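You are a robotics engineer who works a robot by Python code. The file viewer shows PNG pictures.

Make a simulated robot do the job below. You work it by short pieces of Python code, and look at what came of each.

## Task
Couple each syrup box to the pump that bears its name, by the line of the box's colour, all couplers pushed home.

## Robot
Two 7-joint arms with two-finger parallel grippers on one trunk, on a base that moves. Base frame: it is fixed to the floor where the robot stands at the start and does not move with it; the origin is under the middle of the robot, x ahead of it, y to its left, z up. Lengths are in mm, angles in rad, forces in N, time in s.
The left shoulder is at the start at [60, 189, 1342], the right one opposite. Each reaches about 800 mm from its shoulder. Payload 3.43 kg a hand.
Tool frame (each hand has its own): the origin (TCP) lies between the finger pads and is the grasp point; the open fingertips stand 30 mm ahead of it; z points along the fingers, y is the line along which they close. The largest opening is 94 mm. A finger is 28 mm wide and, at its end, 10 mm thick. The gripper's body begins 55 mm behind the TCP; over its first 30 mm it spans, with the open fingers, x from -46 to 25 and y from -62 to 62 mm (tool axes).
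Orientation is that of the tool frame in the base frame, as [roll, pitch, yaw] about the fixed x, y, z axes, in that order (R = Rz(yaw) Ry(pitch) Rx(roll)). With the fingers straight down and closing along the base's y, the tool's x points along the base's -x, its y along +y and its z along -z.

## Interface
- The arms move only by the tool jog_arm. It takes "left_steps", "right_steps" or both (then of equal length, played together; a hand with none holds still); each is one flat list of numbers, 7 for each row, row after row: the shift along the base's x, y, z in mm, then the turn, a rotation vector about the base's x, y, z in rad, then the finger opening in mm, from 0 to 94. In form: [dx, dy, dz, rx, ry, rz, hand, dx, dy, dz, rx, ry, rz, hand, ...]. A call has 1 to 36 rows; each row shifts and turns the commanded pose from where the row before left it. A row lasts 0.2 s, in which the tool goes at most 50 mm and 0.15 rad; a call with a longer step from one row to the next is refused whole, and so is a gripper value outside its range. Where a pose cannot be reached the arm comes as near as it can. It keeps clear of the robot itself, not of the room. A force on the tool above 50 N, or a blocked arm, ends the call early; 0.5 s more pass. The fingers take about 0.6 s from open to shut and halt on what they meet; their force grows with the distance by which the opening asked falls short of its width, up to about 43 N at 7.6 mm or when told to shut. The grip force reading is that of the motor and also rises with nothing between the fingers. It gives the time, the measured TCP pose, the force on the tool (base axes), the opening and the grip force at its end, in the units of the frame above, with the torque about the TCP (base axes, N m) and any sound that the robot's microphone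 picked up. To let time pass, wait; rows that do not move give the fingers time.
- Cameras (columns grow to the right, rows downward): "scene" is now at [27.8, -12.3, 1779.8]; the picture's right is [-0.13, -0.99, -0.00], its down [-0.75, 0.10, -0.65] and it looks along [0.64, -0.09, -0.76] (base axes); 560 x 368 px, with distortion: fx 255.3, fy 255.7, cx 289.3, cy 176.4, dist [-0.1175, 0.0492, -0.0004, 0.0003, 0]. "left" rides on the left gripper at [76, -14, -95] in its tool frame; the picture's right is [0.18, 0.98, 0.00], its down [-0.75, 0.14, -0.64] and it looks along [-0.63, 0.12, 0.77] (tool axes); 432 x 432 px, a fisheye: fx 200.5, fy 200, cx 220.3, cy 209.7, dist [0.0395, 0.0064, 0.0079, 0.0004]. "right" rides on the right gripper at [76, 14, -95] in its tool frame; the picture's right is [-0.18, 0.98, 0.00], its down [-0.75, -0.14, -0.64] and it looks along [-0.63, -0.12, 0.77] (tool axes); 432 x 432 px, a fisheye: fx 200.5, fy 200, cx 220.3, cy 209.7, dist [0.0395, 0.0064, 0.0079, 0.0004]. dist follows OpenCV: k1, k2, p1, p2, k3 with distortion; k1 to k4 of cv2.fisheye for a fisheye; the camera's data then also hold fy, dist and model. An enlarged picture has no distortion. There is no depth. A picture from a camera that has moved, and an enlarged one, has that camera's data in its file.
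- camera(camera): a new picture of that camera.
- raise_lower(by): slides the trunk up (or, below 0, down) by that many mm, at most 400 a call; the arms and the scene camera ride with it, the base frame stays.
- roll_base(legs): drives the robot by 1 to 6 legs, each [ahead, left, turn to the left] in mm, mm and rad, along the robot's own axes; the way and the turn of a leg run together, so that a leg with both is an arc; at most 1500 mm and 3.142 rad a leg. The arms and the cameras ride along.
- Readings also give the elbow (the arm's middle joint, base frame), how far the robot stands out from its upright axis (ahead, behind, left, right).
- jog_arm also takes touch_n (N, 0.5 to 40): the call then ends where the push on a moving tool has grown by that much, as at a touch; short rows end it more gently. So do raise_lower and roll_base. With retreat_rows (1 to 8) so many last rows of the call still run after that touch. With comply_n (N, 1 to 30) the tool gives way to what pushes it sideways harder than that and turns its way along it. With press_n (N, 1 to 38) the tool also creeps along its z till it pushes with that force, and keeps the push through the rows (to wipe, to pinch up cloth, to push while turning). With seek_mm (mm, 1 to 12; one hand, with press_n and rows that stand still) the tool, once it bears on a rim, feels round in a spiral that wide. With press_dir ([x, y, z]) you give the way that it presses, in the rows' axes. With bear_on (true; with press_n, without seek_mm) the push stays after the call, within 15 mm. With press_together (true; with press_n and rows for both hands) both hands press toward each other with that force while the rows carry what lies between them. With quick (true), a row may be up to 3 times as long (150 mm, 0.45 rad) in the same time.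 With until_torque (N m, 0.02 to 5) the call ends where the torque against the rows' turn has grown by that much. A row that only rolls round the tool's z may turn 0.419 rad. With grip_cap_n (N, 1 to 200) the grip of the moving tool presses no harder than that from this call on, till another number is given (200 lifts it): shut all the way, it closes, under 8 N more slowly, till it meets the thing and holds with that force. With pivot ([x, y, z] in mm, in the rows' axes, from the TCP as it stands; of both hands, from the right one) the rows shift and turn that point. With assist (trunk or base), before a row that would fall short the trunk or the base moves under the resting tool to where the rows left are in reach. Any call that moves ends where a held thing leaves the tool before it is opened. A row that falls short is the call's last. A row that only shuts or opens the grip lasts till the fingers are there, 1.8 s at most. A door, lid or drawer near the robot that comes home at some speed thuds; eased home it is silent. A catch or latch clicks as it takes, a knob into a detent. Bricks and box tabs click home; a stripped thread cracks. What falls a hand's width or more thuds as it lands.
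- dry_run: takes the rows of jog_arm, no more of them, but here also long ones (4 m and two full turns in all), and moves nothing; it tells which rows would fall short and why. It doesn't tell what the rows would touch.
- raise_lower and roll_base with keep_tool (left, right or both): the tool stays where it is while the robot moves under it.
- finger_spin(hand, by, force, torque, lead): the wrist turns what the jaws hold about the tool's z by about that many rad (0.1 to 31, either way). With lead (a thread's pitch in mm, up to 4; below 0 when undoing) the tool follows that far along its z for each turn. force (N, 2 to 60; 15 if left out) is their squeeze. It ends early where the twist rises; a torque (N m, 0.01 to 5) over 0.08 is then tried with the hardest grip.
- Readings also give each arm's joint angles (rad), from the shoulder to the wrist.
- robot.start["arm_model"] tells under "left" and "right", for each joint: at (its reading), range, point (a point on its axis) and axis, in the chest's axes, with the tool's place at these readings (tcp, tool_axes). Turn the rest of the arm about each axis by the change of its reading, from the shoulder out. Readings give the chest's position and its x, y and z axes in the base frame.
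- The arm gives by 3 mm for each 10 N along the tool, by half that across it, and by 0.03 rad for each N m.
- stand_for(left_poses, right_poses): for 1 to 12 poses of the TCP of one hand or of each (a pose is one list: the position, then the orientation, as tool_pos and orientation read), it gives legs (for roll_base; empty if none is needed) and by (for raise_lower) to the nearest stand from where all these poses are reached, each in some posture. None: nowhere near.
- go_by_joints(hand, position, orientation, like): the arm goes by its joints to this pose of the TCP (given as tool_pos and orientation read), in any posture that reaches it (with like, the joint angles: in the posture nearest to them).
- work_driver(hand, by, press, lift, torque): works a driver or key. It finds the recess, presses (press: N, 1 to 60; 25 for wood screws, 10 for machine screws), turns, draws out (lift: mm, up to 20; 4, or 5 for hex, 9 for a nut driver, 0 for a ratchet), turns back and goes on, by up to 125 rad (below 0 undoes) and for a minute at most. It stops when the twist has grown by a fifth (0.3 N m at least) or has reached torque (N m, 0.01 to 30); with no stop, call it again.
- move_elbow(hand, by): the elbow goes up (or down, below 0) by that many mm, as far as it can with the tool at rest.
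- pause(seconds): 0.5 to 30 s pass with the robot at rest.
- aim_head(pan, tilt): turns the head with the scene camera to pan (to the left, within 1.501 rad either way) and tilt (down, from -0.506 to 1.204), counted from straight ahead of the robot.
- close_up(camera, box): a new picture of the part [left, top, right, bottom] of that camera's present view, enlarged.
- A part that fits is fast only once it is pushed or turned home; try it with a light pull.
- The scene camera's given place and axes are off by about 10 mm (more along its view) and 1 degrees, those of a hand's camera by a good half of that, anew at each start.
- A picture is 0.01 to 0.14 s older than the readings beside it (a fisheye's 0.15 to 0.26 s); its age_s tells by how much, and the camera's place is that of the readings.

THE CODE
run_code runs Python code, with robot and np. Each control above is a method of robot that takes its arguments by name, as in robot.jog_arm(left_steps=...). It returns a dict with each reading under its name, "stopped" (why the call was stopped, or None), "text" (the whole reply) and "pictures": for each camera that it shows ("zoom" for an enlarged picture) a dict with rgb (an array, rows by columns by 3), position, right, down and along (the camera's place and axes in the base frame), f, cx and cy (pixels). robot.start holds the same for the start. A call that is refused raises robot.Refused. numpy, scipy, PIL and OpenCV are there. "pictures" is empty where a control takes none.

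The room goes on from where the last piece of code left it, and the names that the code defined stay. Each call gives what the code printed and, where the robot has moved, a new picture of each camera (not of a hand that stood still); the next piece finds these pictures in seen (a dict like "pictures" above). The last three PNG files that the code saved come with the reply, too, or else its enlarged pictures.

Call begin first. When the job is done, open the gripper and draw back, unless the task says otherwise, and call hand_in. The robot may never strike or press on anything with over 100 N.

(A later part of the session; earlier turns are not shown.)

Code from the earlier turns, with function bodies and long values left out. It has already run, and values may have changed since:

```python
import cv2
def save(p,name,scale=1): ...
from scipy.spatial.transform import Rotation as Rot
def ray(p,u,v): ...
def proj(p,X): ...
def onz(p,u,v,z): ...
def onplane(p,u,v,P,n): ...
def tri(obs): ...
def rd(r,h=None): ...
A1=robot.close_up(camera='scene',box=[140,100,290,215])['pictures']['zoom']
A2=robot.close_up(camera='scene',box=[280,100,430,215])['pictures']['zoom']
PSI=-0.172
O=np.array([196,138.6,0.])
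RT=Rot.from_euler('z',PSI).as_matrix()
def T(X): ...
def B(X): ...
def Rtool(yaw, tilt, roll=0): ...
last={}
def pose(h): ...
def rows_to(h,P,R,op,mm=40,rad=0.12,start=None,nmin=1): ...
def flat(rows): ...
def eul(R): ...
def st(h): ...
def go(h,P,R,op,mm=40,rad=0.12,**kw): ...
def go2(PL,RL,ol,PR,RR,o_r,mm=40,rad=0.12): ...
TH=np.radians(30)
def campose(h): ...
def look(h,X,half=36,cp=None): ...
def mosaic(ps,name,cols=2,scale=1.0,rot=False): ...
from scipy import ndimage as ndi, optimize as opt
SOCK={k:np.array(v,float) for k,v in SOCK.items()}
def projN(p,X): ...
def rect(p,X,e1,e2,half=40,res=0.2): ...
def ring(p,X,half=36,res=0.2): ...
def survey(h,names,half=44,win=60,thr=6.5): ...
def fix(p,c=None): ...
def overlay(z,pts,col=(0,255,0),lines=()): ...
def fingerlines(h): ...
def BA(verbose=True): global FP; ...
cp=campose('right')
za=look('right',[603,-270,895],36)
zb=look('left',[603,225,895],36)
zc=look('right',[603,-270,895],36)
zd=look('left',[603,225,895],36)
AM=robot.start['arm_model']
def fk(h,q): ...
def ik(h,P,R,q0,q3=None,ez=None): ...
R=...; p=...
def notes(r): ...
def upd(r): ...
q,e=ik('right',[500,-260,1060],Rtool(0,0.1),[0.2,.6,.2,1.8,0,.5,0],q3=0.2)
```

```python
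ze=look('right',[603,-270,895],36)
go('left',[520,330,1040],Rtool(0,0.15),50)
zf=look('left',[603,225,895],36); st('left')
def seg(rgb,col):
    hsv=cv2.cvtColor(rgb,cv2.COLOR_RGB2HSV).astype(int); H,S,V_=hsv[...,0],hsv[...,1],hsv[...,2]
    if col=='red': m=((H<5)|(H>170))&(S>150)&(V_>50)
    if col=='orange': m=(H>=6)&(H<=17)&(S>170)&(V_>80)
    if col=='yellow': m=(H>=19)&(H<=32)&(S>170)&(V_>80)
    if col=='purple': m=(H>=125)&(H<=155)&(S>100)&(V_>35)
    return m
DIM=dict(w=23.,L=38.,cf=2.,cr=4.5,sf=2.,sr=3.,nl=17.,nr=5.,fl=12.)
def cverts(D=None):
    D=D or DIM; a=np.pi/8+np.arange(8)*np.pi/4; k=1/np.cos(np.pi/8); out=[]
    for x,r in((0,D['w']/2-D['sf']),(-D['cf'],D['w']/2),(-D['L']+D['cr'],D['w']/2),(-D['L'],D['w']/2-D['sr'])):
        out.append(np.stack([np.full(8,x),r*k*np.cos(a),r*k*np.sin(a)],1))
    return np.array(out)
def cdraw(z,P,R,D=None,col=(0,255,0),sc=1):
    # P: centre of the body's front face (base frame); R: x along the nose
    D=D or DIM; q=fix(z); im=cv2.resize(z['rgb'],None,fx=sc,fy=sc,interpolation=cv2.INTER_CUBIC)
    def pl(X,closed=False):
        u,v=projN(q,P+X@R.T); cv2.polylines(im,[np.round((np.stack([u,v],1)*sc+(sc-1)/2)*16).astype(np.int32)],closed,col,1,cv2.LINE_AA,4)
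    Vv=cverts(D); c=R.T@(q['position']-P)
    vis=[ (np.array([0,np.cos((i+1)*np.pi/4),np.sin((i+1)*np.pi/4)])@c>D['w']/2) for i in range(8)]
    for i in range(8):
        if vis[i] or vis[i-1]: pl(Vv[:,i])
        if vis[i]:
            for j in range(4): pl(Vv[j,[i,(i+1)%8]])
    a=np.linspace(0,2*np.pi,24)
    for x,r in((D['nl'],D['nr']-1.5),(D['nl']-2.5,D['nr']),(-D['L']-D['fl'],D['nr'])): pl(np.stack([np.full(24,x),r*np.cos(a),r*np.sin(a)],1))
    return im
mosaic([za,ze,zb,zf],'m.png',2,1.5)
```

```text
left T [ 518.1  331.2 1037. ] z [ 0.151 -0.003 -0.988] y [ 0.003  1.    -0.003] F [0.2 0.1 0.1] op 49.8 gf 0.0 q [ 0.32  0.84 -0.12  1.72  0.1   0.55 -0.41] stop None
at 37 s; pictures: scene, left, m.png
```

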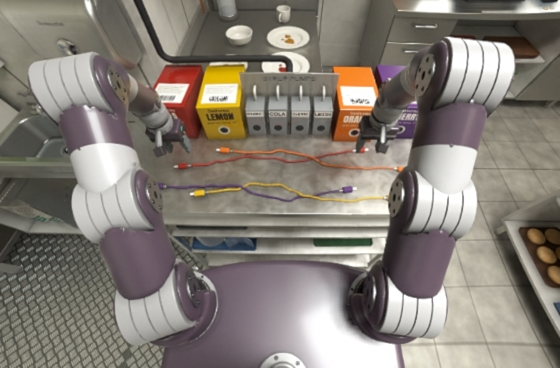

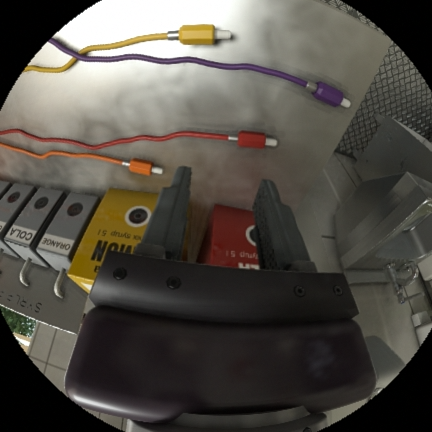

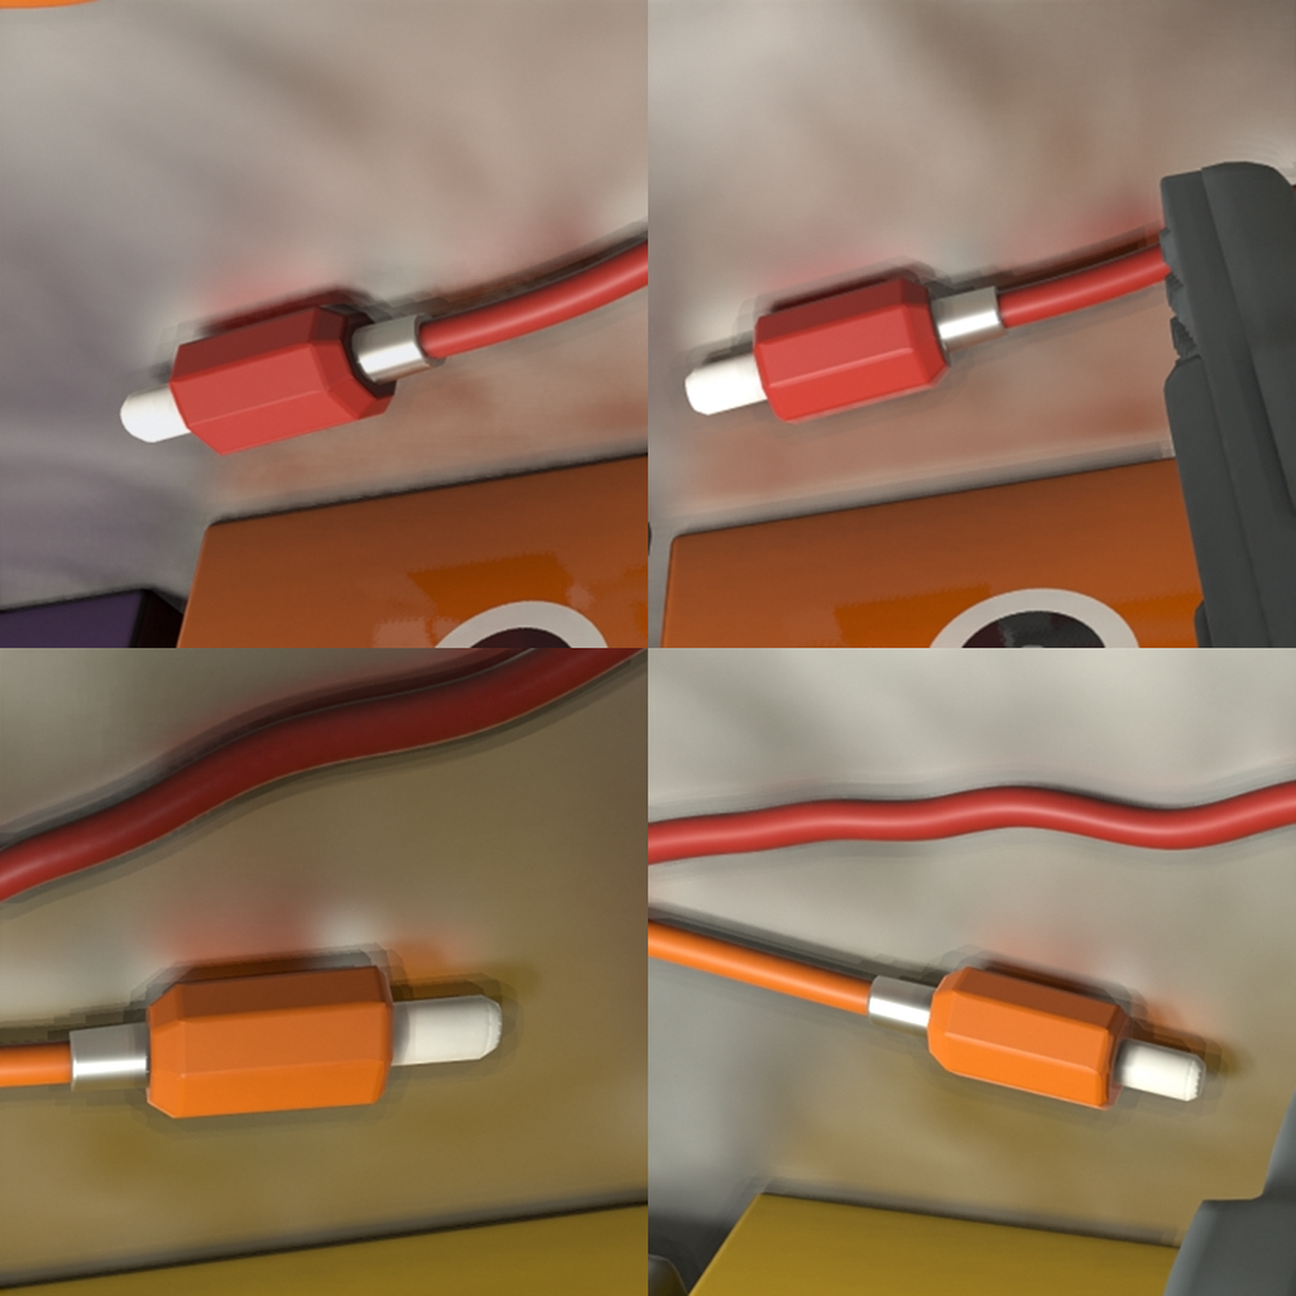

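```python
def mz(uv,sc=1.5): return [((c+0.5)/sc-0.5)%432 for c in uv]
for nm,(p1,p2),L in [('red',(za,ze),[((325,391),(912,350)),((187,425),(766,381)),((360,420),(925,391)),((221,455),(790,424)),((307,342),(897,303)),((172,377),(757,338)),((307,307),(892,278)),((177,346),(760,315))]),
 ('or',(zb,zf),[((185,1071),(948,1038)),((381,1061),(1098,1066)),((176,1117),(953,1081)),((377,1104),(1101,1108)),((188,1009),(954,994)),((382,1004),(1101,1023)),((182,982),(968,967)),((376,966),(1113,1000)),((503,1027),(1199,1080))])]:
    for a,b in L:
        X,e=tri([(fix(p1),*mz(a)),(fix(p2),*mz(b))]); print(nm,T(X).round(1),e)
X,e=tri([(fix(za),*mz((210,524))),(fix(ze),*mz((676,537)))]); print('box corner',T(X).round(1),e)
```

```text
red [ 602.9 -277.1  898.8] [0.7, 0.7]
red [ 604.7 -305.3  898.8] [1.0, 1.0]
red [ 613.7 -277.   897.4] [0.3, 0.3]
red [ 612.9 -303.3  900.9] [0.1, 0.1]
red [ 597.4 -278.6  891.6] [0.9, 0.9]
red [ 599.6 -306.1  891.8] [0.9, 0.9]
red [ 596.9 -279.5  884. ] [0.7, 0.7]
red [ 598.6 -305.6  885.8] [0.7, 0.7]
or [606.9 207.5 895.2] [0.4, 0.4]
or [608.4 235.6 896.6] [0.8, 0.8]
or [619.2 205.7 892.9] [0.6, 0.6]
or [618.1 235.4 896.7] [0.2, 0.2]
or [599.  208.7 890.8] [0.9, 0.9]
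or [600.9 235.9 892.7] [0.7, 0.7]
or [599.1 208.5 883. ] [0.0, 0.0]
or [600.7 236.1 884.7] [0.4, 0.4]
or [612.6 253.5 890. ] [0.2, 0.2]
box corner [ 656.2 -341.   880.6] [0.6, 0.6]
at 37 s; pictures: none, as the robot has not moved
```

```python
DIM=dict(w=20.5,L=34.,cf=2.,cr=4.,sf=1.5,sr=2.5,nl=15.5,nr=4.6,fl=11.)
def cmodel(yaw,pitch=0,roll=0): return (Rot.from_euler('z',yaw+PSI)*Rot.from_euler('y',-pitch)*Rot.from_euler('x',roll)).as_matrix()
def hullmask(q,X,shape):
    u,v=projN(q,X); h=cv2.convexHull(np.round(np.stack([u,v],1)*16).astype(np.int32))
    m=np.zeros(shape,np.uint8); cv2.fillConvexPoly(m,h,255,cv2.LINE_AA,4); return m.astype(np.float32)/255
def cyl(x0,x1,r,r1=None):
    a=np.linspace(0,2*np.pi,16,endpoint=False)
    return np.concatenate([np.stack([np.full(16,x),rr*np.cos(a),rr*np.sin(a)],1) for x,rr in((x0,r),(x1,r1 or r))])
def render(q,P,R,D=None,shape=(432,432)):
    D=D or DIM; W=lambda X:P+X@R.T
    b=hullmask(q,W(cverts(D).reshape(-1,3)),shape); c=R.T@(q['position']-P)
    f=hullmask(q,W(cyl(-D['L'],-D['L']-D['fl'],D['nr'])),shape)
    n=hullmask(q,W(np.concatenate([cyl(0,D['nl']-2.5,D['nr']),cyl(D['nl']-2.5,D['nl'],D['nr'],D['nr']-1.5)])),shape)
    ln=hullmask(q,W(cyl(-D['L']-D['fl']+1,-D['L']-D['fl']-60,5,14)),shape)
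    if c[0]<-D['L']: b=b*(1-f)
    else: f=f*(1-b)
    if c[0]>0: b=b*(1-n)
    else: n=n*(1-b)
    return b,n,f,ln
def fit_table(zs,col,x0,freez=False,D=None):
    ms=[ndi.gaussian_filter(seg(z['rgb'],col).astype(np.float32),1)*2-1 for z in zs]; qs=[fix(z) for z in zs]
    def cost(x):
        P=B([x[0],x[1],x[3] if freez else ZC]); R=cmodel(x[2]/50); c=0
        for q,m in zip(qs,ms):
            b,n,f,ln=render(q,P,R,D); c-=(b*m).sum()
        return c
    x=np.array([x0[0],x0[1],x0[2]*50]+([ZC] if freez else []),float)
    for s in(8,2):
        x=opt.minimize(cost,x,method='Nelder-Mead',options=dict(initial_simplex=np.vstack([x,x+s*np.eye(len(x))]),xatol=0.03,fatol=1)).x
    x[2]/=50; return x
ZC=888.
xr=fit_table([za,ze],'red',[609,-308,-1.5],True); xo=fit_table([zb,zf],'orange',[613,238,1.5],True); print(xr,xo)
xr=fit_table([ze],'red',xr); xo=fit_table([zb],'orange',xo); print(xr,xo)
mosaic([cdraw(z,B([x[0],x[1],ZC]),cmodel(x[2]),sc=1.5) for z,x in((za,xr),(ze,xr),(zb,xo),(zf,xo))],'m.png',2,1)
```

```text
[ 610.335 -306.335   -1.411  888.813] [613.963 236.527   1.449 886.315]
[ 608.683 -306.77    -1.469] [612.389 236.275   1.457]
at 37 s; pictures: m.png
```

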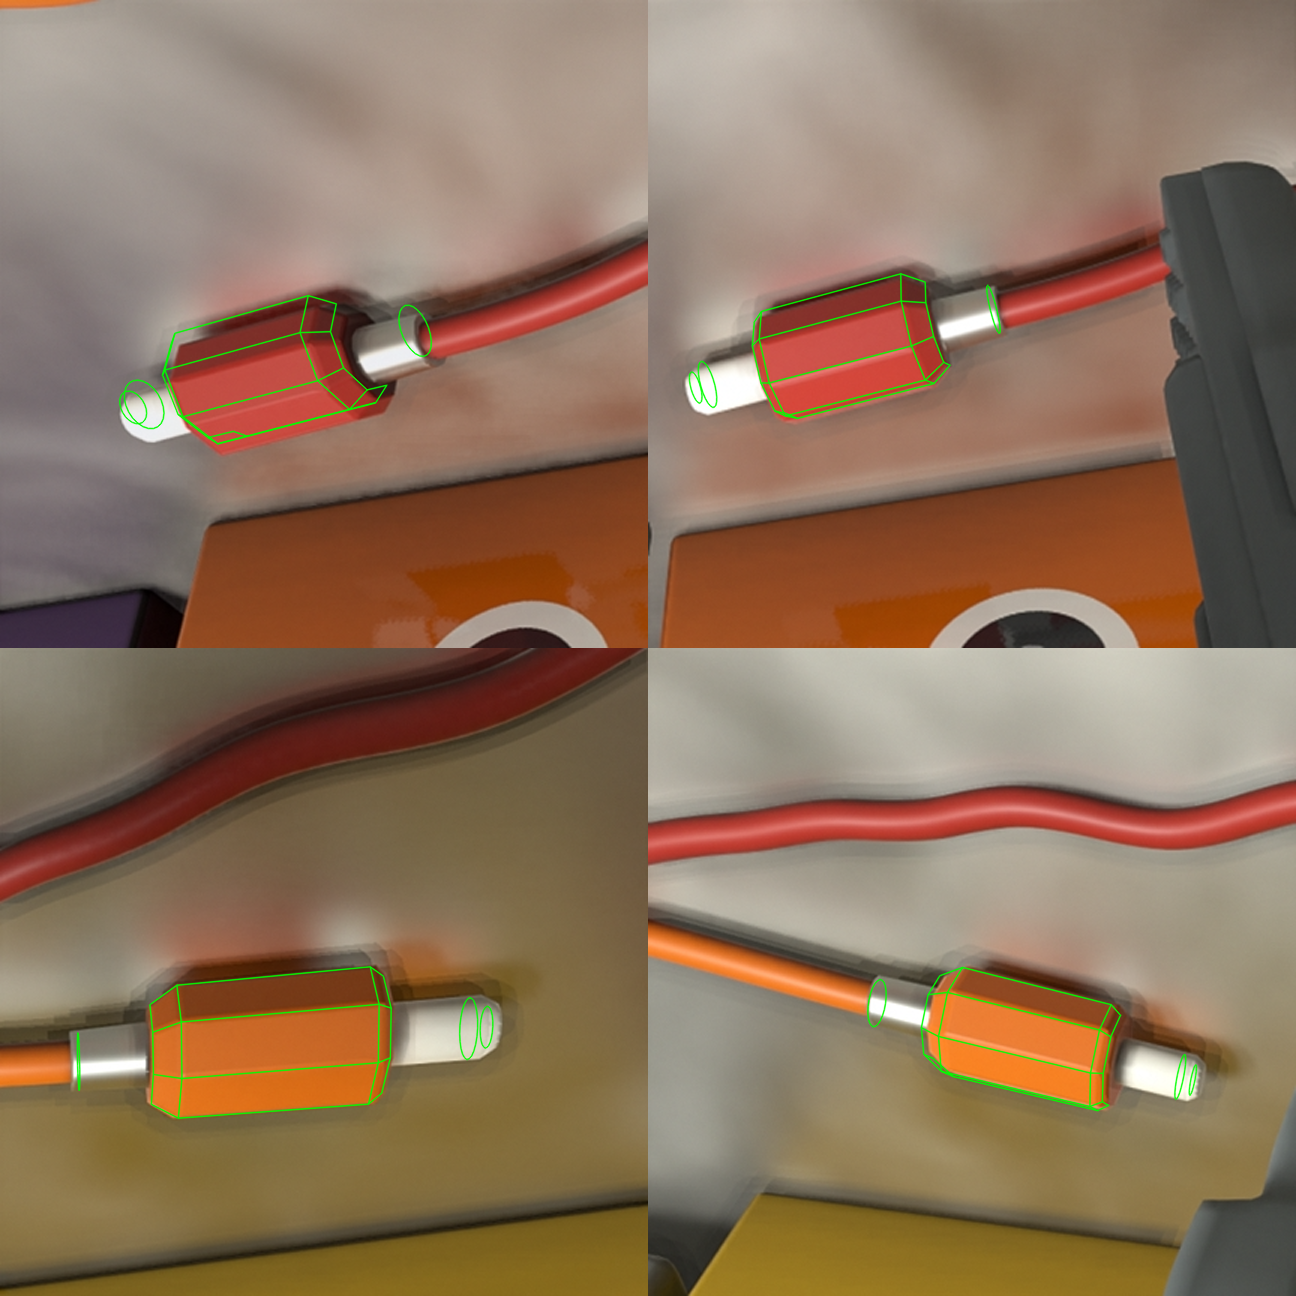

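```python
DIM.update(w=20.3,L=34.5,nl=17,fl=12,nr=4.7)
def goc(h,P,R,op,mm=40,rad=0.12,tol=0.8,**kw):
    r=go(h,P,R,op,mm,rad,**kw)
    for i in range(2):
        p,Rm=pose(h)
        if r['stopped'] or 'out of reach' in r['text']: break
        if np.linalg.norm(p-B(P))<tol and np.linalg.norm(Rot.from_matrix(R@Rm.T).as_rotvec())<0.008: break
        r=go(h,P,R,op,mm,rad,**kw)
    return r
def grasp_pose(x,tilt,roll,fwd,up):
    Rc=RT.T@cmodel(x[2],0,roll)
    return np.array([x[0],x[1],ZC])+Rc@[-fwd,0,up],Rtool(x[2],tilt,roll)
go('left',[480,330,1080],Rtool(0,0.15),50)
P,R=grasp_pose(xr,np.radians(10),np.radians(15),22,29+110)
print(P); print(robot.dry_run(right_steps=flat(rows_to('right',B(P),R,36)))['text'])
goc('right',P,R,36); st('right')
P,R=grasp_pose(xr,np.radians(10),np.radians(15),22,29+50)
z=look('right',[607,-290,888],40)
x=fit_table([z],'red',xr); print(x)
save(cdraw(z,B([x[0],x[1],ZC]),cmodel(x[2]),sc=1.5),'m.png')
```

```text
[ 570.665 -288.524 1022.264]
every row is in reach
right T [ 570.7 -289.  1022.3] z [ 0.271 -0.146 -0.952] y [0.961 0.096 0.259] F [ 0.8 -0.1  0.3] op 36.1 gf 0.0 q [ 0.15  0.92 -0.16  1.7  -0.28  0.39  1.59] stop None
[ 607.418 -307.808   -1.458]
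at 41 s; pictures: scene, right, left, m.png
```

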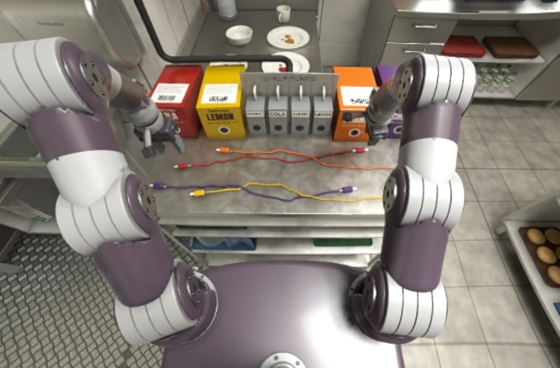

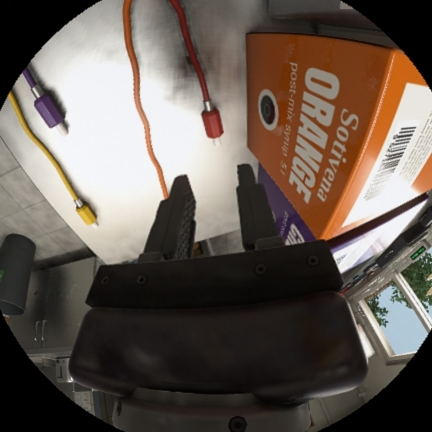

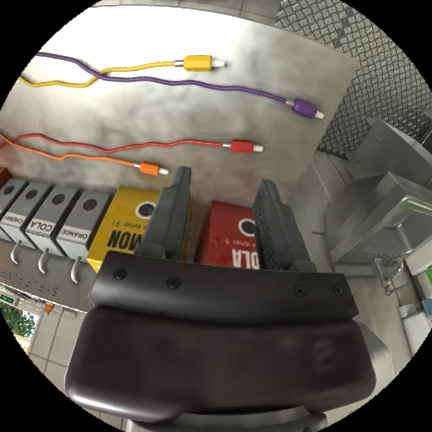

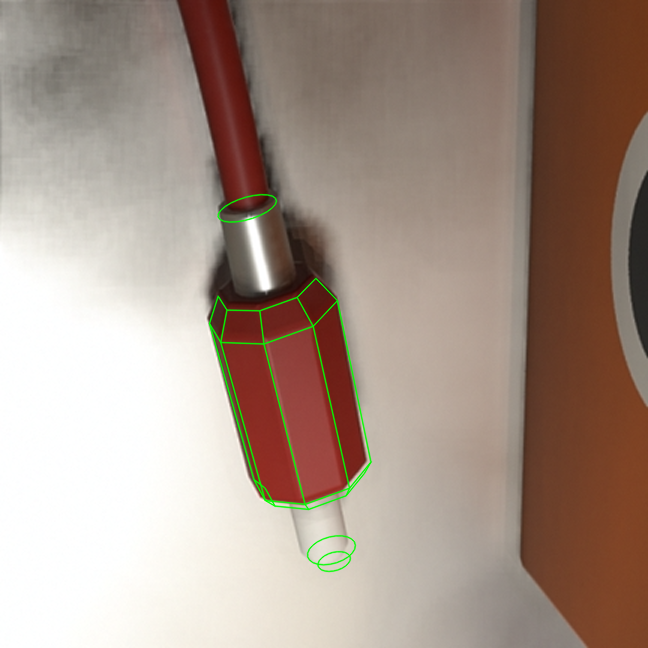

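```python
xr=x
P,R=grasp_pose(xr,np.radians(10),np.radians(15),22,29+70); go('right',P,R,34)
P,R=grasp_pose(xr,np.radians(10),np.radians(15),22,29+18); go('right',P,R,34,mm=10,touch_n=4); st('right')
z=look('right',[607,-290,888],44)
x=fit_table([z],'red',xr); print(x,P)
save(cdraw(z,B([x[0],x[1],ZC]),cmodel(x[2]),sc=1.5),'m.png')
```

```text
right T [ 593.5 -287.1  934. ] z [ 0.272 -0.152 -0.95 ] y [0.96  0.11  0.257] F [-0.4  0.  -0.6] op 34.1 gf 0.0 q [ 0.14  1.16 -0.11  1.51 -0.38  0.3   1.69] stop None
[ 610.152 -307.492   -1.467] [ 592.853 -287.318  933.399]
at 45 s; pictures: scene, right, m.png
```

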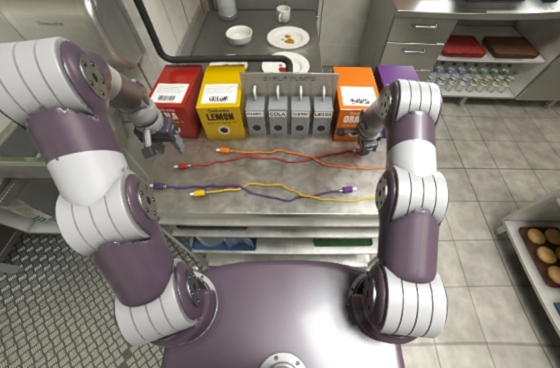

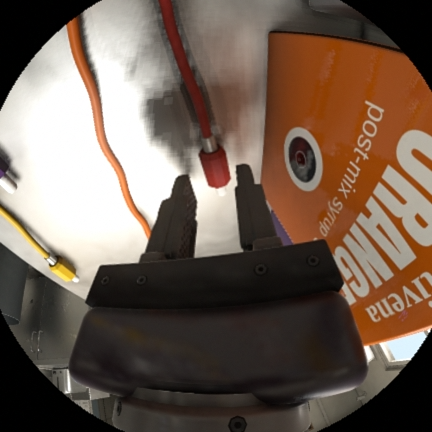

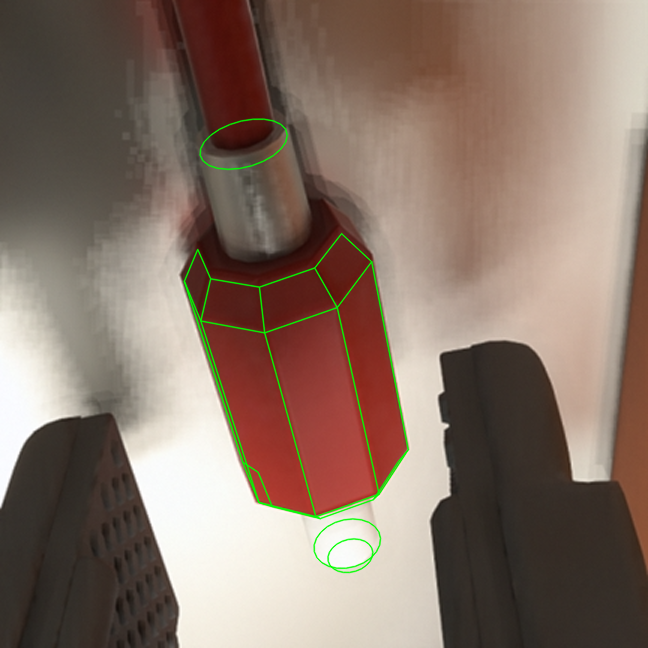

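```python
DIM.update(fl=11)
xr=x
P,R=grasp_pose(xr,np.radians(10),np.radians(15),22,29+17); go('right',P,R,32,mm=10,touch_n=4)
P,R=grasp_pose(xr,np.radians(10),np.radians(15),22,29-6); r=go('right',P,R,32,mm=1.5,touch_n=3); st('right'); print(last['right_torque'])
def lowest(h):
    p,R=pose(h); o=last[h+'_opening']/2
    return min((p+R@[x,s*(o+y),30])[2] for x in(-14,14) for s in(-1,1) for y in(0,10))
print(lowest('right'))
z=look('right',[607,-290,888],50); save(z,'m.png',1.5)
```

```text
STOP stopped in row 13 (right hand): the force on the tool changed by as much as was asked; the commanded pose now lies on the row's line, as far along as the tool got
right T [ 599.5 -287.   917.8] z [ 0.27  -0.145 -0.952] y [0.961 0.102 0.257] F [-0.1 -0.   0. ] op 32.1 gf 0.0 q [ 0.14  1.21 -0.11  1.44 -0.35  0.31  1.68] stop stopped in row 13 (right hand): the force on the tool changed by as much as was asked; the commanded pose now lies on the row's line, as far along as the tool got
[-0.02, -0.02, 0.0]
880.2112306153723
at 49 s; pictures: scene, right, m.png
```

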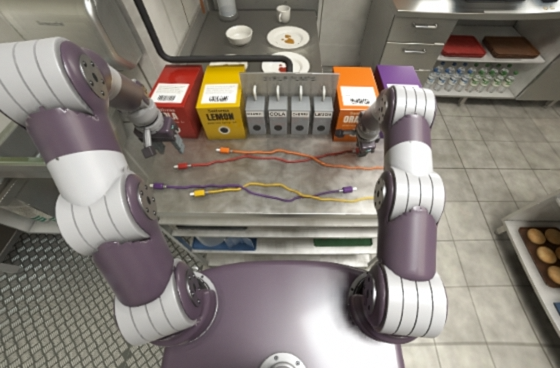

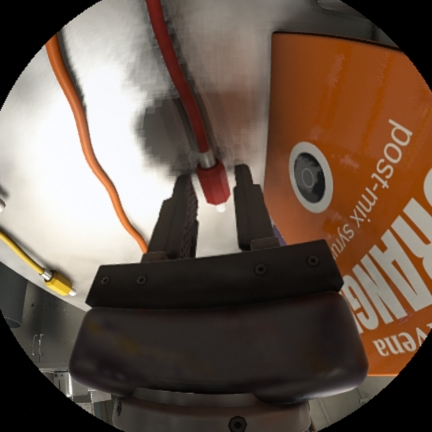

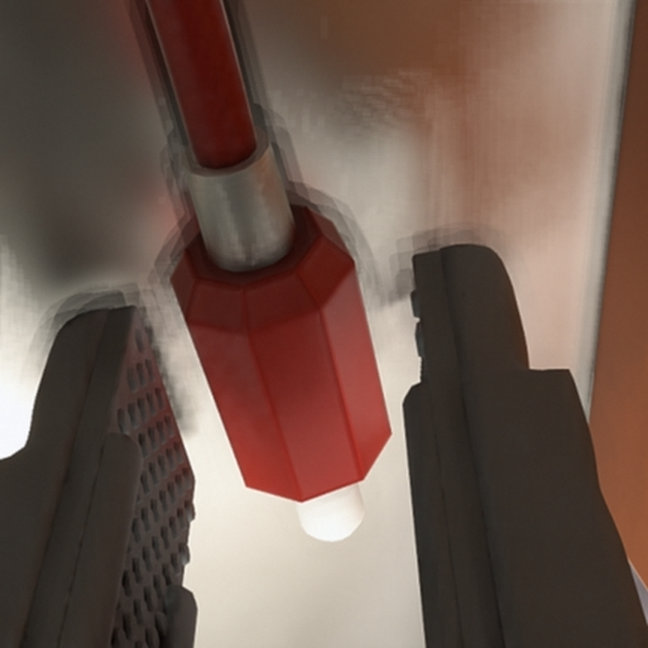

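```python
r=upd(robot.jog_arm(right_steps=[0,0,0,0,0,0,26]+[0,0,0,0,0,0,22]+[0,0,0,0,0,0,15]*4)); st('right')
d=RT@[-3,0,4.]
r=upd(robot.jog_arm(right_steps=(list(d)+[0,0,0,15])*3)); st('right')
z=look('right',T(pose('right')[0]+pose('right')[1]@[0,0,25]),50); save(z,'m.png',1.5)
```

```text
right T [ 599.7 -287.1  916.9] z [ 0.275 -0.146 -0.95 ] y [0.96  0.1   0.263] F [-0.   0.7 -0.2] op 20.5 gf 26.0 q [ 0.14  1.21 -0.1   1.45 -0.37  0.3   1.69] stop None
right T [ 591.  -286.1  930. ] z [ 0.275 -0.148 -0.95 ] y [0.96  0.1   0.262] F [ 0.4 -1.  -1.2] op 20.5 gf 25.3 q [ 0.14  1.16 -0.09  1.51 -0.38  0.29  1.7 ] stop None
at 51 s; pictures: scene, right, m.png
```

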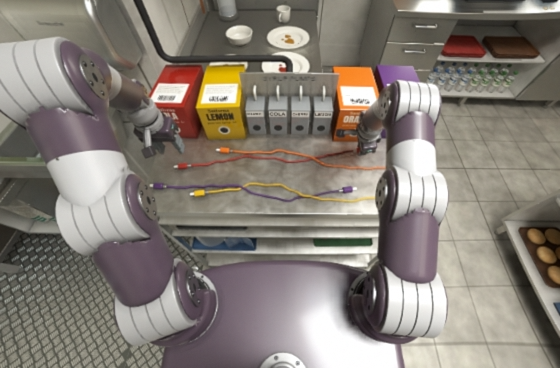

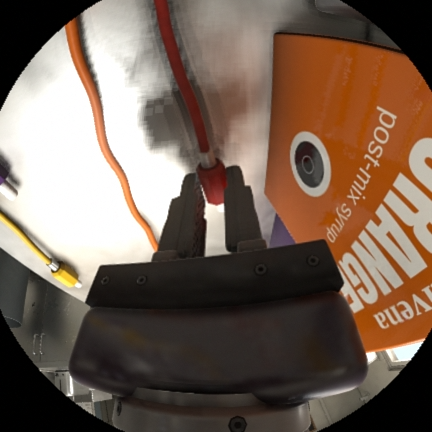

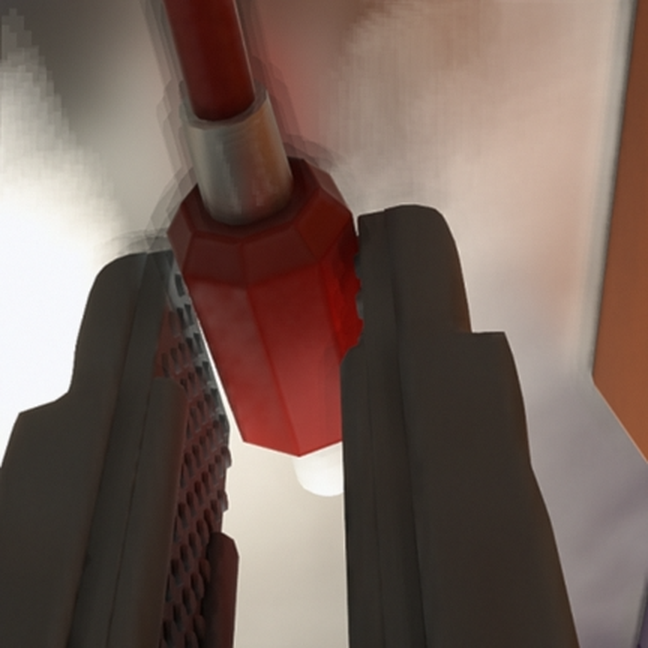

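```python
p,R=pose('right')
go('right',[563,-280,928],R,15,mm=10)
go('right',[563,-280,910],R,15,mm=1.5,touch_n=3); st('right')
upd(robot.jog_arm(right_steps=[0,0,0,0,0,0,24]*2+[0,0,0,0,0,0,32]*3))
p,R=pose('right'); go('right',T(p)+[-10,0,45],R,32,mm=15)
xr=np.array([574,-300,-1.47])
P,R=grasp_pose(xr,TH,0,31,24+60); goc('right',P,R,36); st('right')
def refit(h,col,x0,half=44,name='m.png'):
    z=look(h,np.array([x0[0],x0[1],ZC])-17*np.array([np.cos(x0[2]),np.sin(x0[2]),0]),half)
    x=fit_table([z],col,x0); print('fit',x)
    save(cdraw(z,B([x[0],x[1],ZC]),cmodel(x[2]),sc=1.5),name); return x,z
xr,z=refit('right','red',xr)
```

```text
STOP stopped in row 10 (right hand): the force on the tool changed by as much as was asked; the commanded pose now lies on the row's line, as far along as the tool got
right T [ 562.2 -281.1  917.7] z [ 0.275 -0.146 -0.95 ] y [0.96  0.1   0.263] F [ 0.7 -1.1 -0.5] op 20.5 gf 25.8 q [ 0.13  1.09 -0.01  1.6  -0.6   0.19  1.94] stop stopped in row 10 (right hand): the force on the tool changed by as much as was asked; the commanded pose now lies on the row's line, as far along as the tool got
right T [ 571.6 -269.7  972.4] z [ 0.052 -0.495 -0.867] y [0.995 0.104 0.001] F [ 0.1  1.2 -0.7] op 36.4 gf 0.1 q [-0.04  1.13 -0.08  1.39 -0.75  0.81  2.08] stop None
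fit [ 569.422 -304.78    -1.565]
at 61 s; pictures: scene, right, m.png
```

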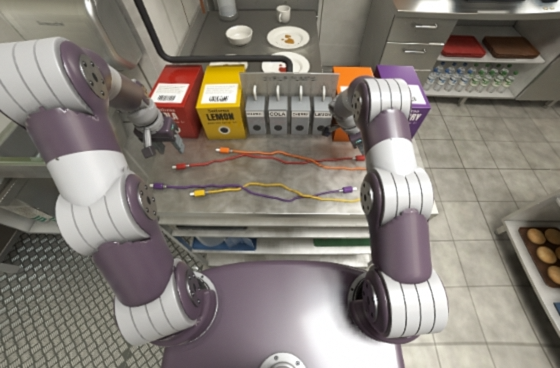

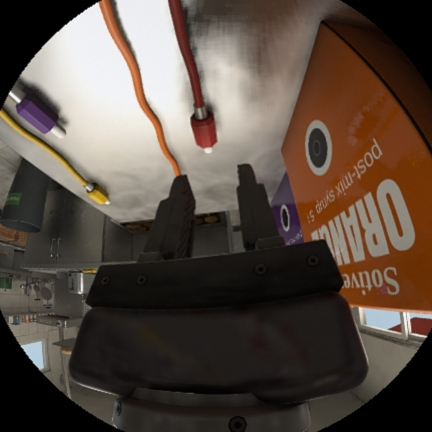

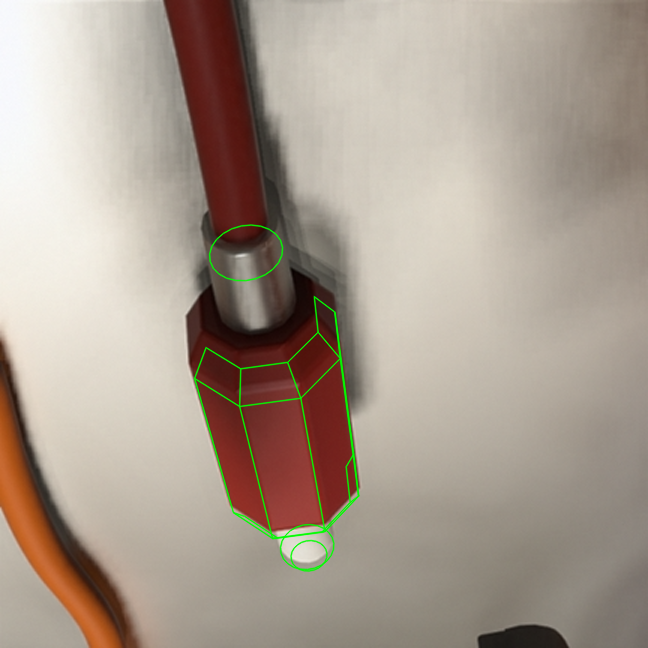

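```python
ZC=889.5
def seg(rgb,col):
    hsv=cv2.cvtColor(cv2.GaussianBlur(rgb,(0,0),0.8),cv2.COLOR_RGB2HSV).astype(int); H,S,V_=hsv[...,0],hsv[...,1],hsv[...,2]
    if col=='red': m=((H<6)|(H>170))&(S>130)&(V_>20)
    if col=='orange': m=(H>=6)&(H<=17)&(S>170)&(V_>30)
    if col=='yellow': m=(H>=19)&(H<=32)&(S>170)&(V_>30)
    if col=='purple': m=(H>=125)&(H<=155)&(S>90)&(V_>20)
    return m
xr=fit_table([z],'red',xr); print(xr)
P,R=grasp_pose(xr,TH,0,31,24+22); goc('right',P,R,36); st('right')
xr,z=refit('right','red',xr,50)
```

```text
[ 569.487 -301.02    -1.571]
right T [ 571.9 -269.3  936.1] z [ 0.004 -0.498 -0.867] y [ 1.    -0.001  0.005] F [ 0.3 -0.6  0. ] op 36.4 gf 0.1 q [-0.04  1.24 -0.07  1.28 -0.72  0.85  2.16] stop None
fit [ 569.44  -300.307   -1.573]
at 63 s; pictures: scene, right, m.png
```

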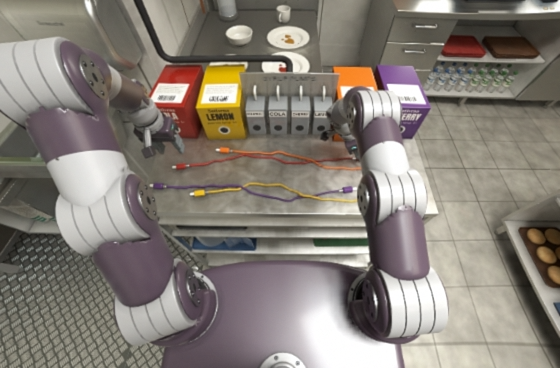

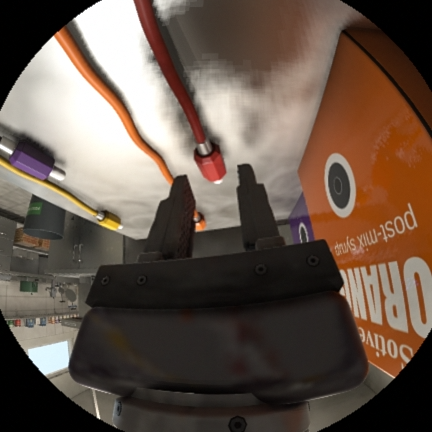

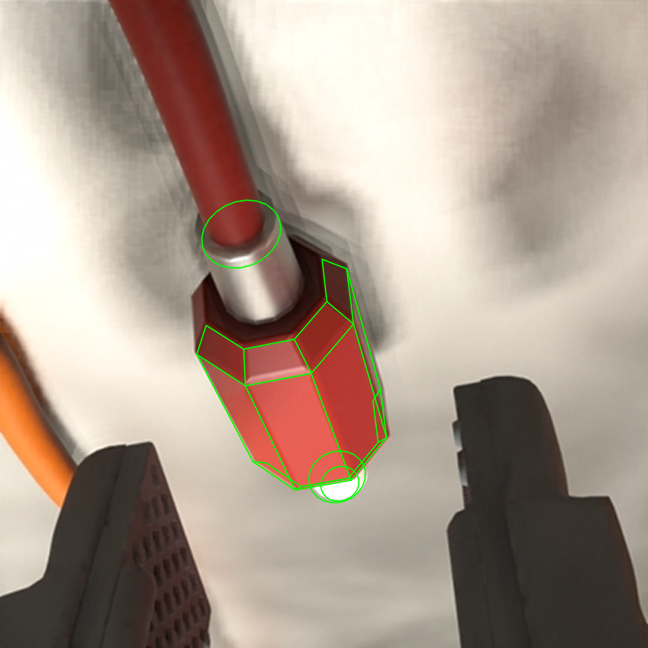

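```python
def step(h,d,op,n=1,w=(0,0,0),**kw):
    row=list(RT@np.array(d,float)/n)+list(RT@np.array(w,float)/n)+[op]
    r=upd(robot.jog_arm(**{h+'_steps':flat([row]*n)},**kw))
    if r['stopped']: print('STOP',r['stopped'][:110])
    return r
def touch_grasp(h,x,op=34,roll=0,tilt=TH,fwd=31):
    P,R=grasp_pose(x,tilt,roll,fwd,24+12); go(h,P,R,op,mm=6,touch_n=4)
    if last['stopped']: st(h); return False
    step(h,[0,0,-18],op,12,touch_n=3); st(h); print('lowest',lowest(h))
    if lowest(h)>884: return False
    step(h,[0,0,0.8],op)
    upd(robot.jog_arm(**{h+'_steps':[0,0,0,0,0,0,27]+[0,0,0,0,0,0,23]+[0,0,0,0,0,0,19]+[0,0,0,0,0,0,0]*3})); st(h)
    return True
ok=touch_grasp('right',xr)
def handlook(h,half=50):
    p,R=pose(h); return look(h,T(p+R@[0,0,28]),half)
zg=handlook('right'); save(cdraw(zg,B([xr[0],xr[1],ZC]),cmodel(xr[2]),sc=1.5),'m.png')
```

```text
STOP stopped in row 11 (right hand): the force on the tool changed by as much as was asked; the commanded pose now 
right T [ 569.3 -267.3  913.9] z [ 0.001 -0.499 -0.866] y [ 1.    -0.002  0.002] F [ 0.2 -0.6 -0.3] op 33.9 gf 0.1 q [-0.05  1.29 -0.05  1.25 -0.74  0.83  2.19] stop stopped in row 11 (right hand): the force on the tool changed by as much as was asked; the commanded pose now lies on the row's line, as far along as the tool got
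lowest 880.8570775032721
right T [ 567.9 -266.8  913.5] z [-0.001 -0.5   -0.866] y [ 1.    -0.002 -0.001] F [ 0.3 -0.2  0. ] op 18.9 gf 43.7 q [-0.05  1.29 -0.05  1.25 -0.74  0.83  2.18] stop None
at 70 s; pictures: scene, right, m.png
```

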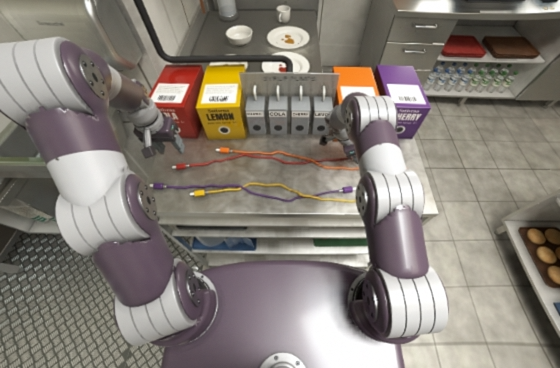

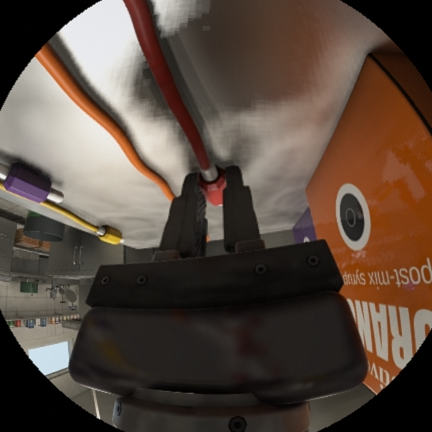

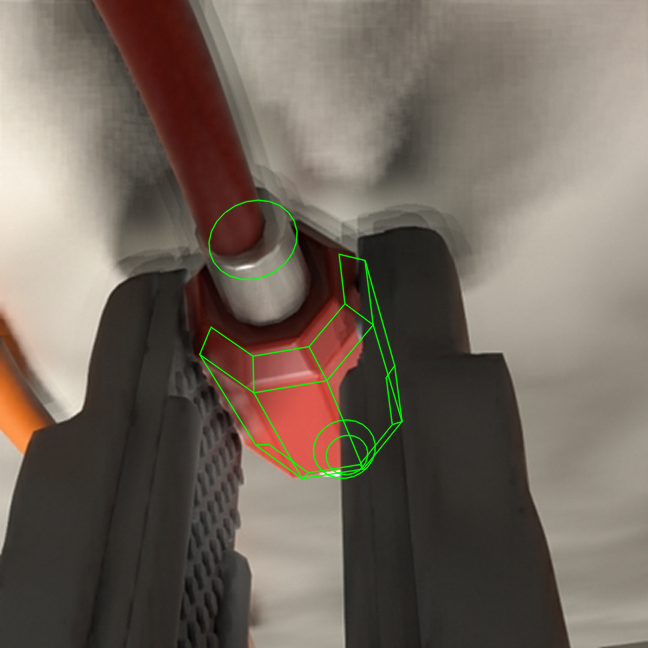

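```python
def held_from_grasp(h,x):
    p,R=pose(h); Pc=R.T@(B([x[0],x[1],ZC])-p); Pc[1]=0
    return dict(P=Pc,R=(Rtool(-PSI,TH).T))
HELD={}
HELD['right']=held_from_grasp('right',xr); print(HELD['right']['P'], Rtool(-PSI,TH)@HELD['right']['P'])
def path(h,wps,op=0,mm=20,rad=0.08,**kw):
    s=pose(h); rows=[]
    for P,R in wps:
        rows+=rows_to(h,B(P),R,op,mm,rad,start=s); s=(B(P),R)
    t=robot.dry_run(**{h+'_steps':flat(rows[:36])})['text']
    if 'every row' not in t: print('DRY',t); return None
    while rows:
        r=upd(robot.jog_arm(**{h+'_steps':flat(rows[:36])},**kw)); rows=rows[36:]
        if r['stopped']: print('STOP',r['stopped']); break
        if 'out of reach' in r['text']: break
    st(h); return r
path('right',[([568,-262,950],Rtool(-1.57,TH)),([580,-150,965],Rtool(-0.7,TH))])
def overview(name='o.png',box=(130,90,450,240),sc=2):
    z=robot.close_up(camera='scene',box=list(box))['pictures']['zoom']; save(z,name,sc); return z
overview();
```

```text
[-16.959   0.     37.518] [ 33.446   0.    -24.013]
right T [ 578.7 -150.2  967.7] z [ 0.382 -0.318 -0.868] y [ 0.638  0.77  -0.001] F [-0.5 -0.6 -0.2] op 18.9 gf 43.2 q [-0.24  0.97  0.07  1.58 -1.16  0.45  1.98] stop None
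at 73 s; pictures: scene, right, o.png
```

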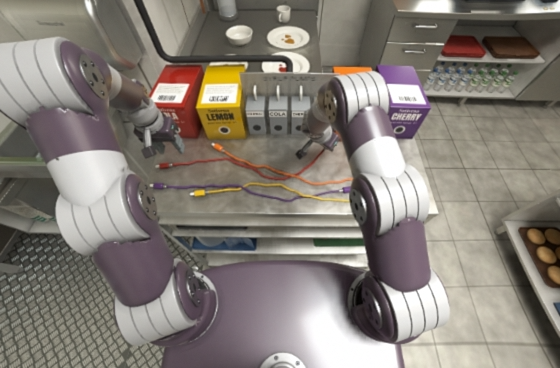

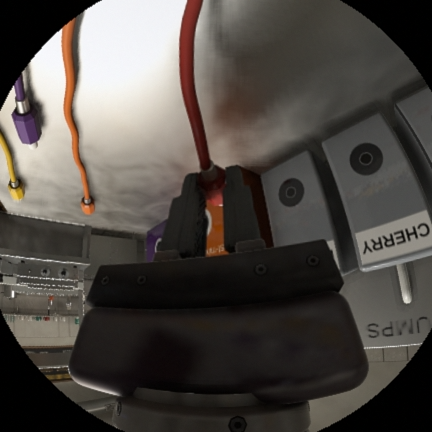

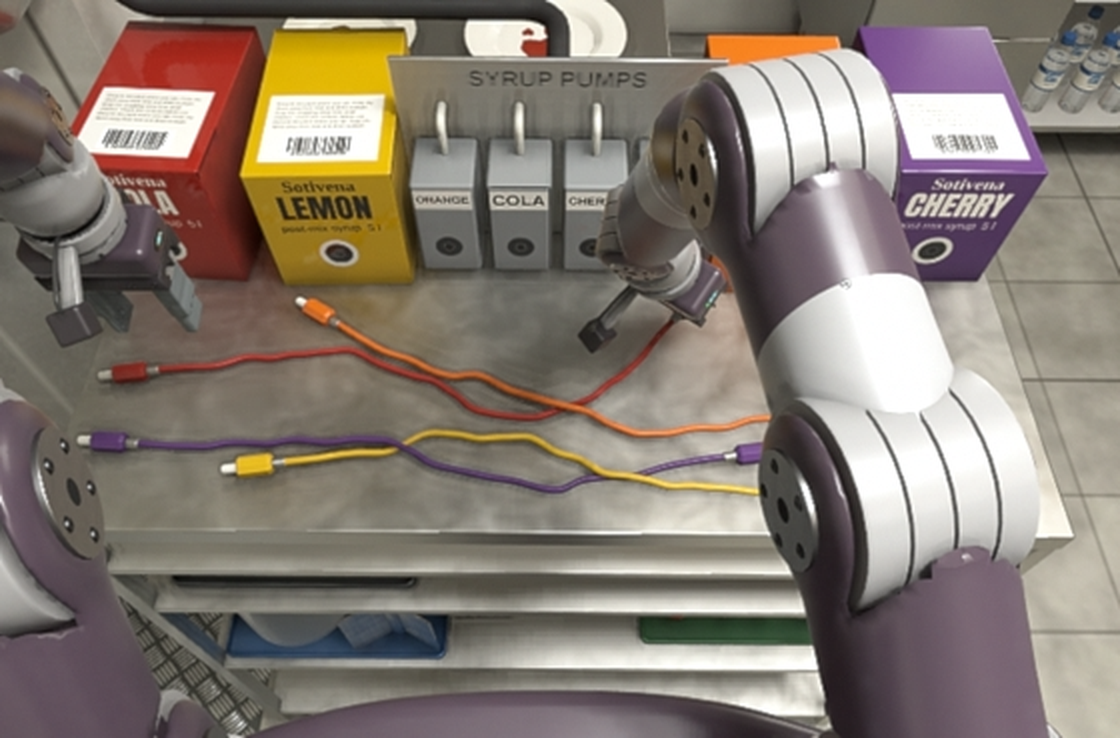

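```python
# calibrate the scene camera against known points (sockets)
def scene_cal():
    pts=[(A1,(314,189),'bCOLA'),(A1,(633,200),'bLEMON'),(A2,(543,215),'bORANGE'),(A2,(831,193),'bCHERRY'),(A1,(836,187),'pORANGE'),(A1,(969,188),'pCOLA'),(A2,(199,187),'pCHERRY'),(A2,(332,189),'pLEMON')]
    L=[(p,np.array(uv)/2-0.25,SOCK[k]) for p,uv,k in pts]
    L+=[(A1,np.array([608,325])/2-.25,np.array([612.4,236.3,889.5])),(A2,np.array([607,323])/2-.25,np.array([609.5,-307.5,889.5]))]
    def f(c): return np.r_[np.concatenate([proj(sfix(p,c),B(X))-uv for p,uv,X in L]),c[:3]/12,c[3:]/0.02]
    s=opt.least_squares(f,np.zeros(6)); print(s.x,s.fun.round(1)); return s.x
def sfix(p,c=None):
    c=SC if c is None else c
    A=np.stack([p['right'],p['down'],p['along']],1); D=A@Rot.from_rotvec(c[3:]).as_matrix()
    q=dict(p); q['position']=p['position']+A@c[:3]; q['right'],q['down'],q['along']=D.T; return q
SC=scene_cal()
def topview(name='t.png',a=(320,720),l=(-540,540),z0=885,res=0.9):
    ps=[sfix(robot.close_up(camera='scene',box=b)['pictures']['zoom']) for b in([120,105,300,235],[270,105,450,235])]
    aa=np.arange(a[1],a[0],-res); ll=np.arange(l[1],l[0],-res); Lg,Ag=np.meshgrid(ll,aa)
    W=np.stack([Ag,Lg,np.full_like(Ag,z0)],-1)@RT.T+O
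    out=np.zeros(W.shape,np.uint8)
    for p in ps:
        u,v=projN(p,W); im=cv2.remap(p['rgb'],u.astype(np.float32),v.astype(np.float32),cv2.INTER_CUBIC)
        m=(u>1)&(u<p['rgb'].shape[1]-2)&(v>1)&(v<p['rgb'].shape[0]-2); out[m]=im[m]
    for x in range(400,701,100):
        y=int((a[1]-x)/res); out[y,::6]=(0,255,255); cv2.putText(out,str(x),(2,y-2),0,0.45,(0,255,255),1)
    for y in range(-500,501,100):
        x=int((l[1]-y)/res); out[::6,x]=(0,255,255); cv2.putText(out,str(y),(x+2,out.shape[0]-4),0,0.45,(0,255,255),1)
    save(out,name); return out
topview();
```

```text
[ 6.482  5.65   6.167 -0.006  0.013  0.006] [-0.4  0.8 -1.1  0.5  0.   0.4  0.1  0.9  0.9 -0.6 -0.1 -0.4 -0.2  0.1 -0.9 -0.6  1.5 -0.8  0.4 -0.3  0.5  0.5  0.5 -0.3  0.6  0.3]
at 73 s; pictures: t.png
```

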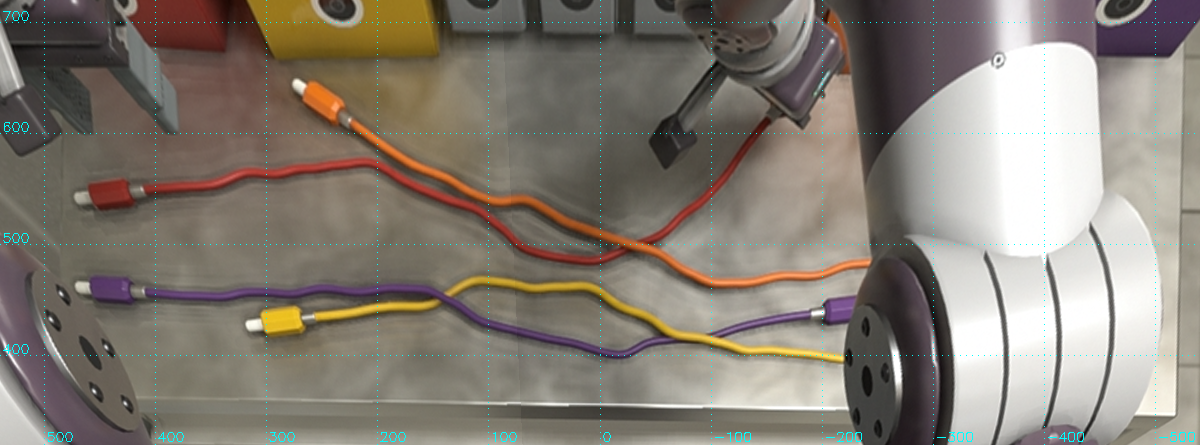

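```python
xl=np.array([543,457,1.68])
P,R=grasp_pose(xl,TH,0,31,24+75)
path('left',[([500,380,1040],Rtool(0.9,0.4)),(P,R)],op=36,mm=30,rad=0.12)
xl,z=refit('left','red',xl)
```

```text
left T [547.6 426.8 987.8] z [-0.06   0.497 -0.866] y [-0.993 -0.114  0.003] F [-0.1  0.1 -0.4] op 35.8 gf 0.1 q [ 0.27  1.11  0.    1.24 -0.72  0.84  1.92] stop None
fit [539.383 457.896   1.738]
at 76 s; pictures: scene, left, m.png
```

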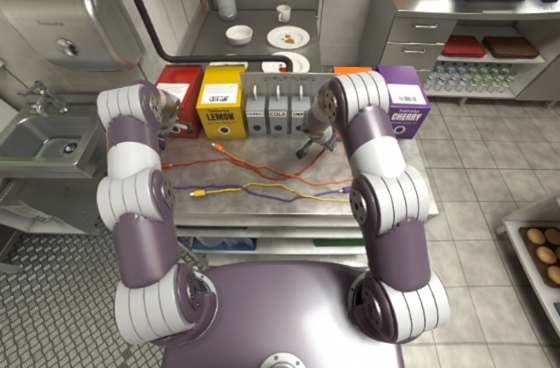

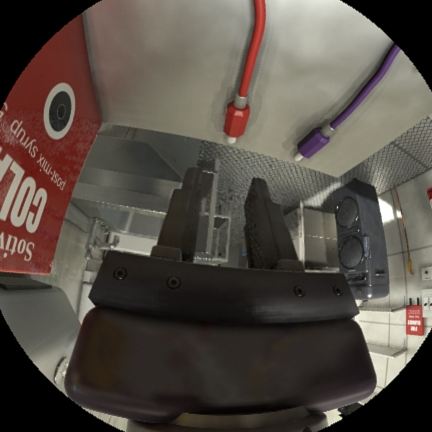

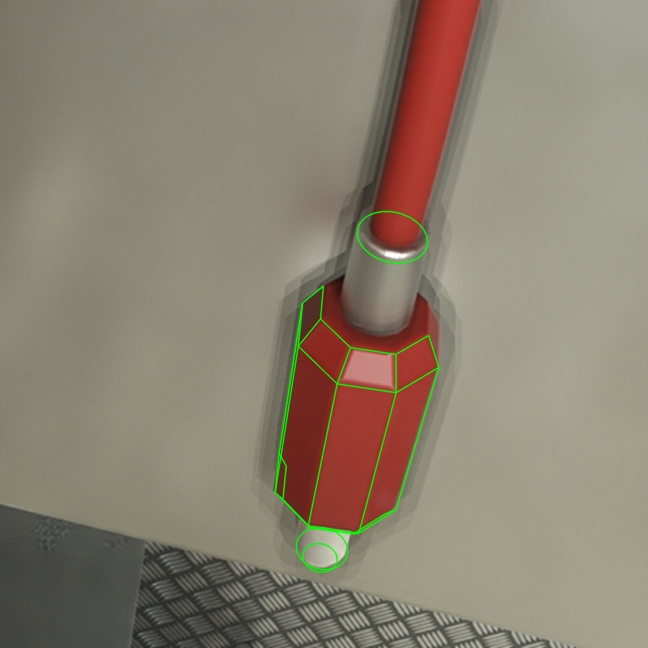

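```python
P,R=grasp_pose(xl,TH,0,31,22)
print(robot.dry_run(left_steps=flat(rows_to('left',B(P),R,36,mm=10)))['text'])
P,R=grasp_pose(xl,TH,0,31,24+24); go('left',P,R,36); st('left')
xl,z=refit('left','red',xl,50)
```

```text
every row is in reach
left T [545.4 426.5 938.3] z [-0.08   0.489 -0.868] y [-0.987 -0.161  0.001] F [-0.5 -0.4  0.3] op 35.8 gf 0.1 q [ 0.27  1.22  0.03  1.16 -0.74  0.82  2.  ] stop None
fit [537.662 453.053   1.752]
at 77 s; pictures: scene, left, m.png
```

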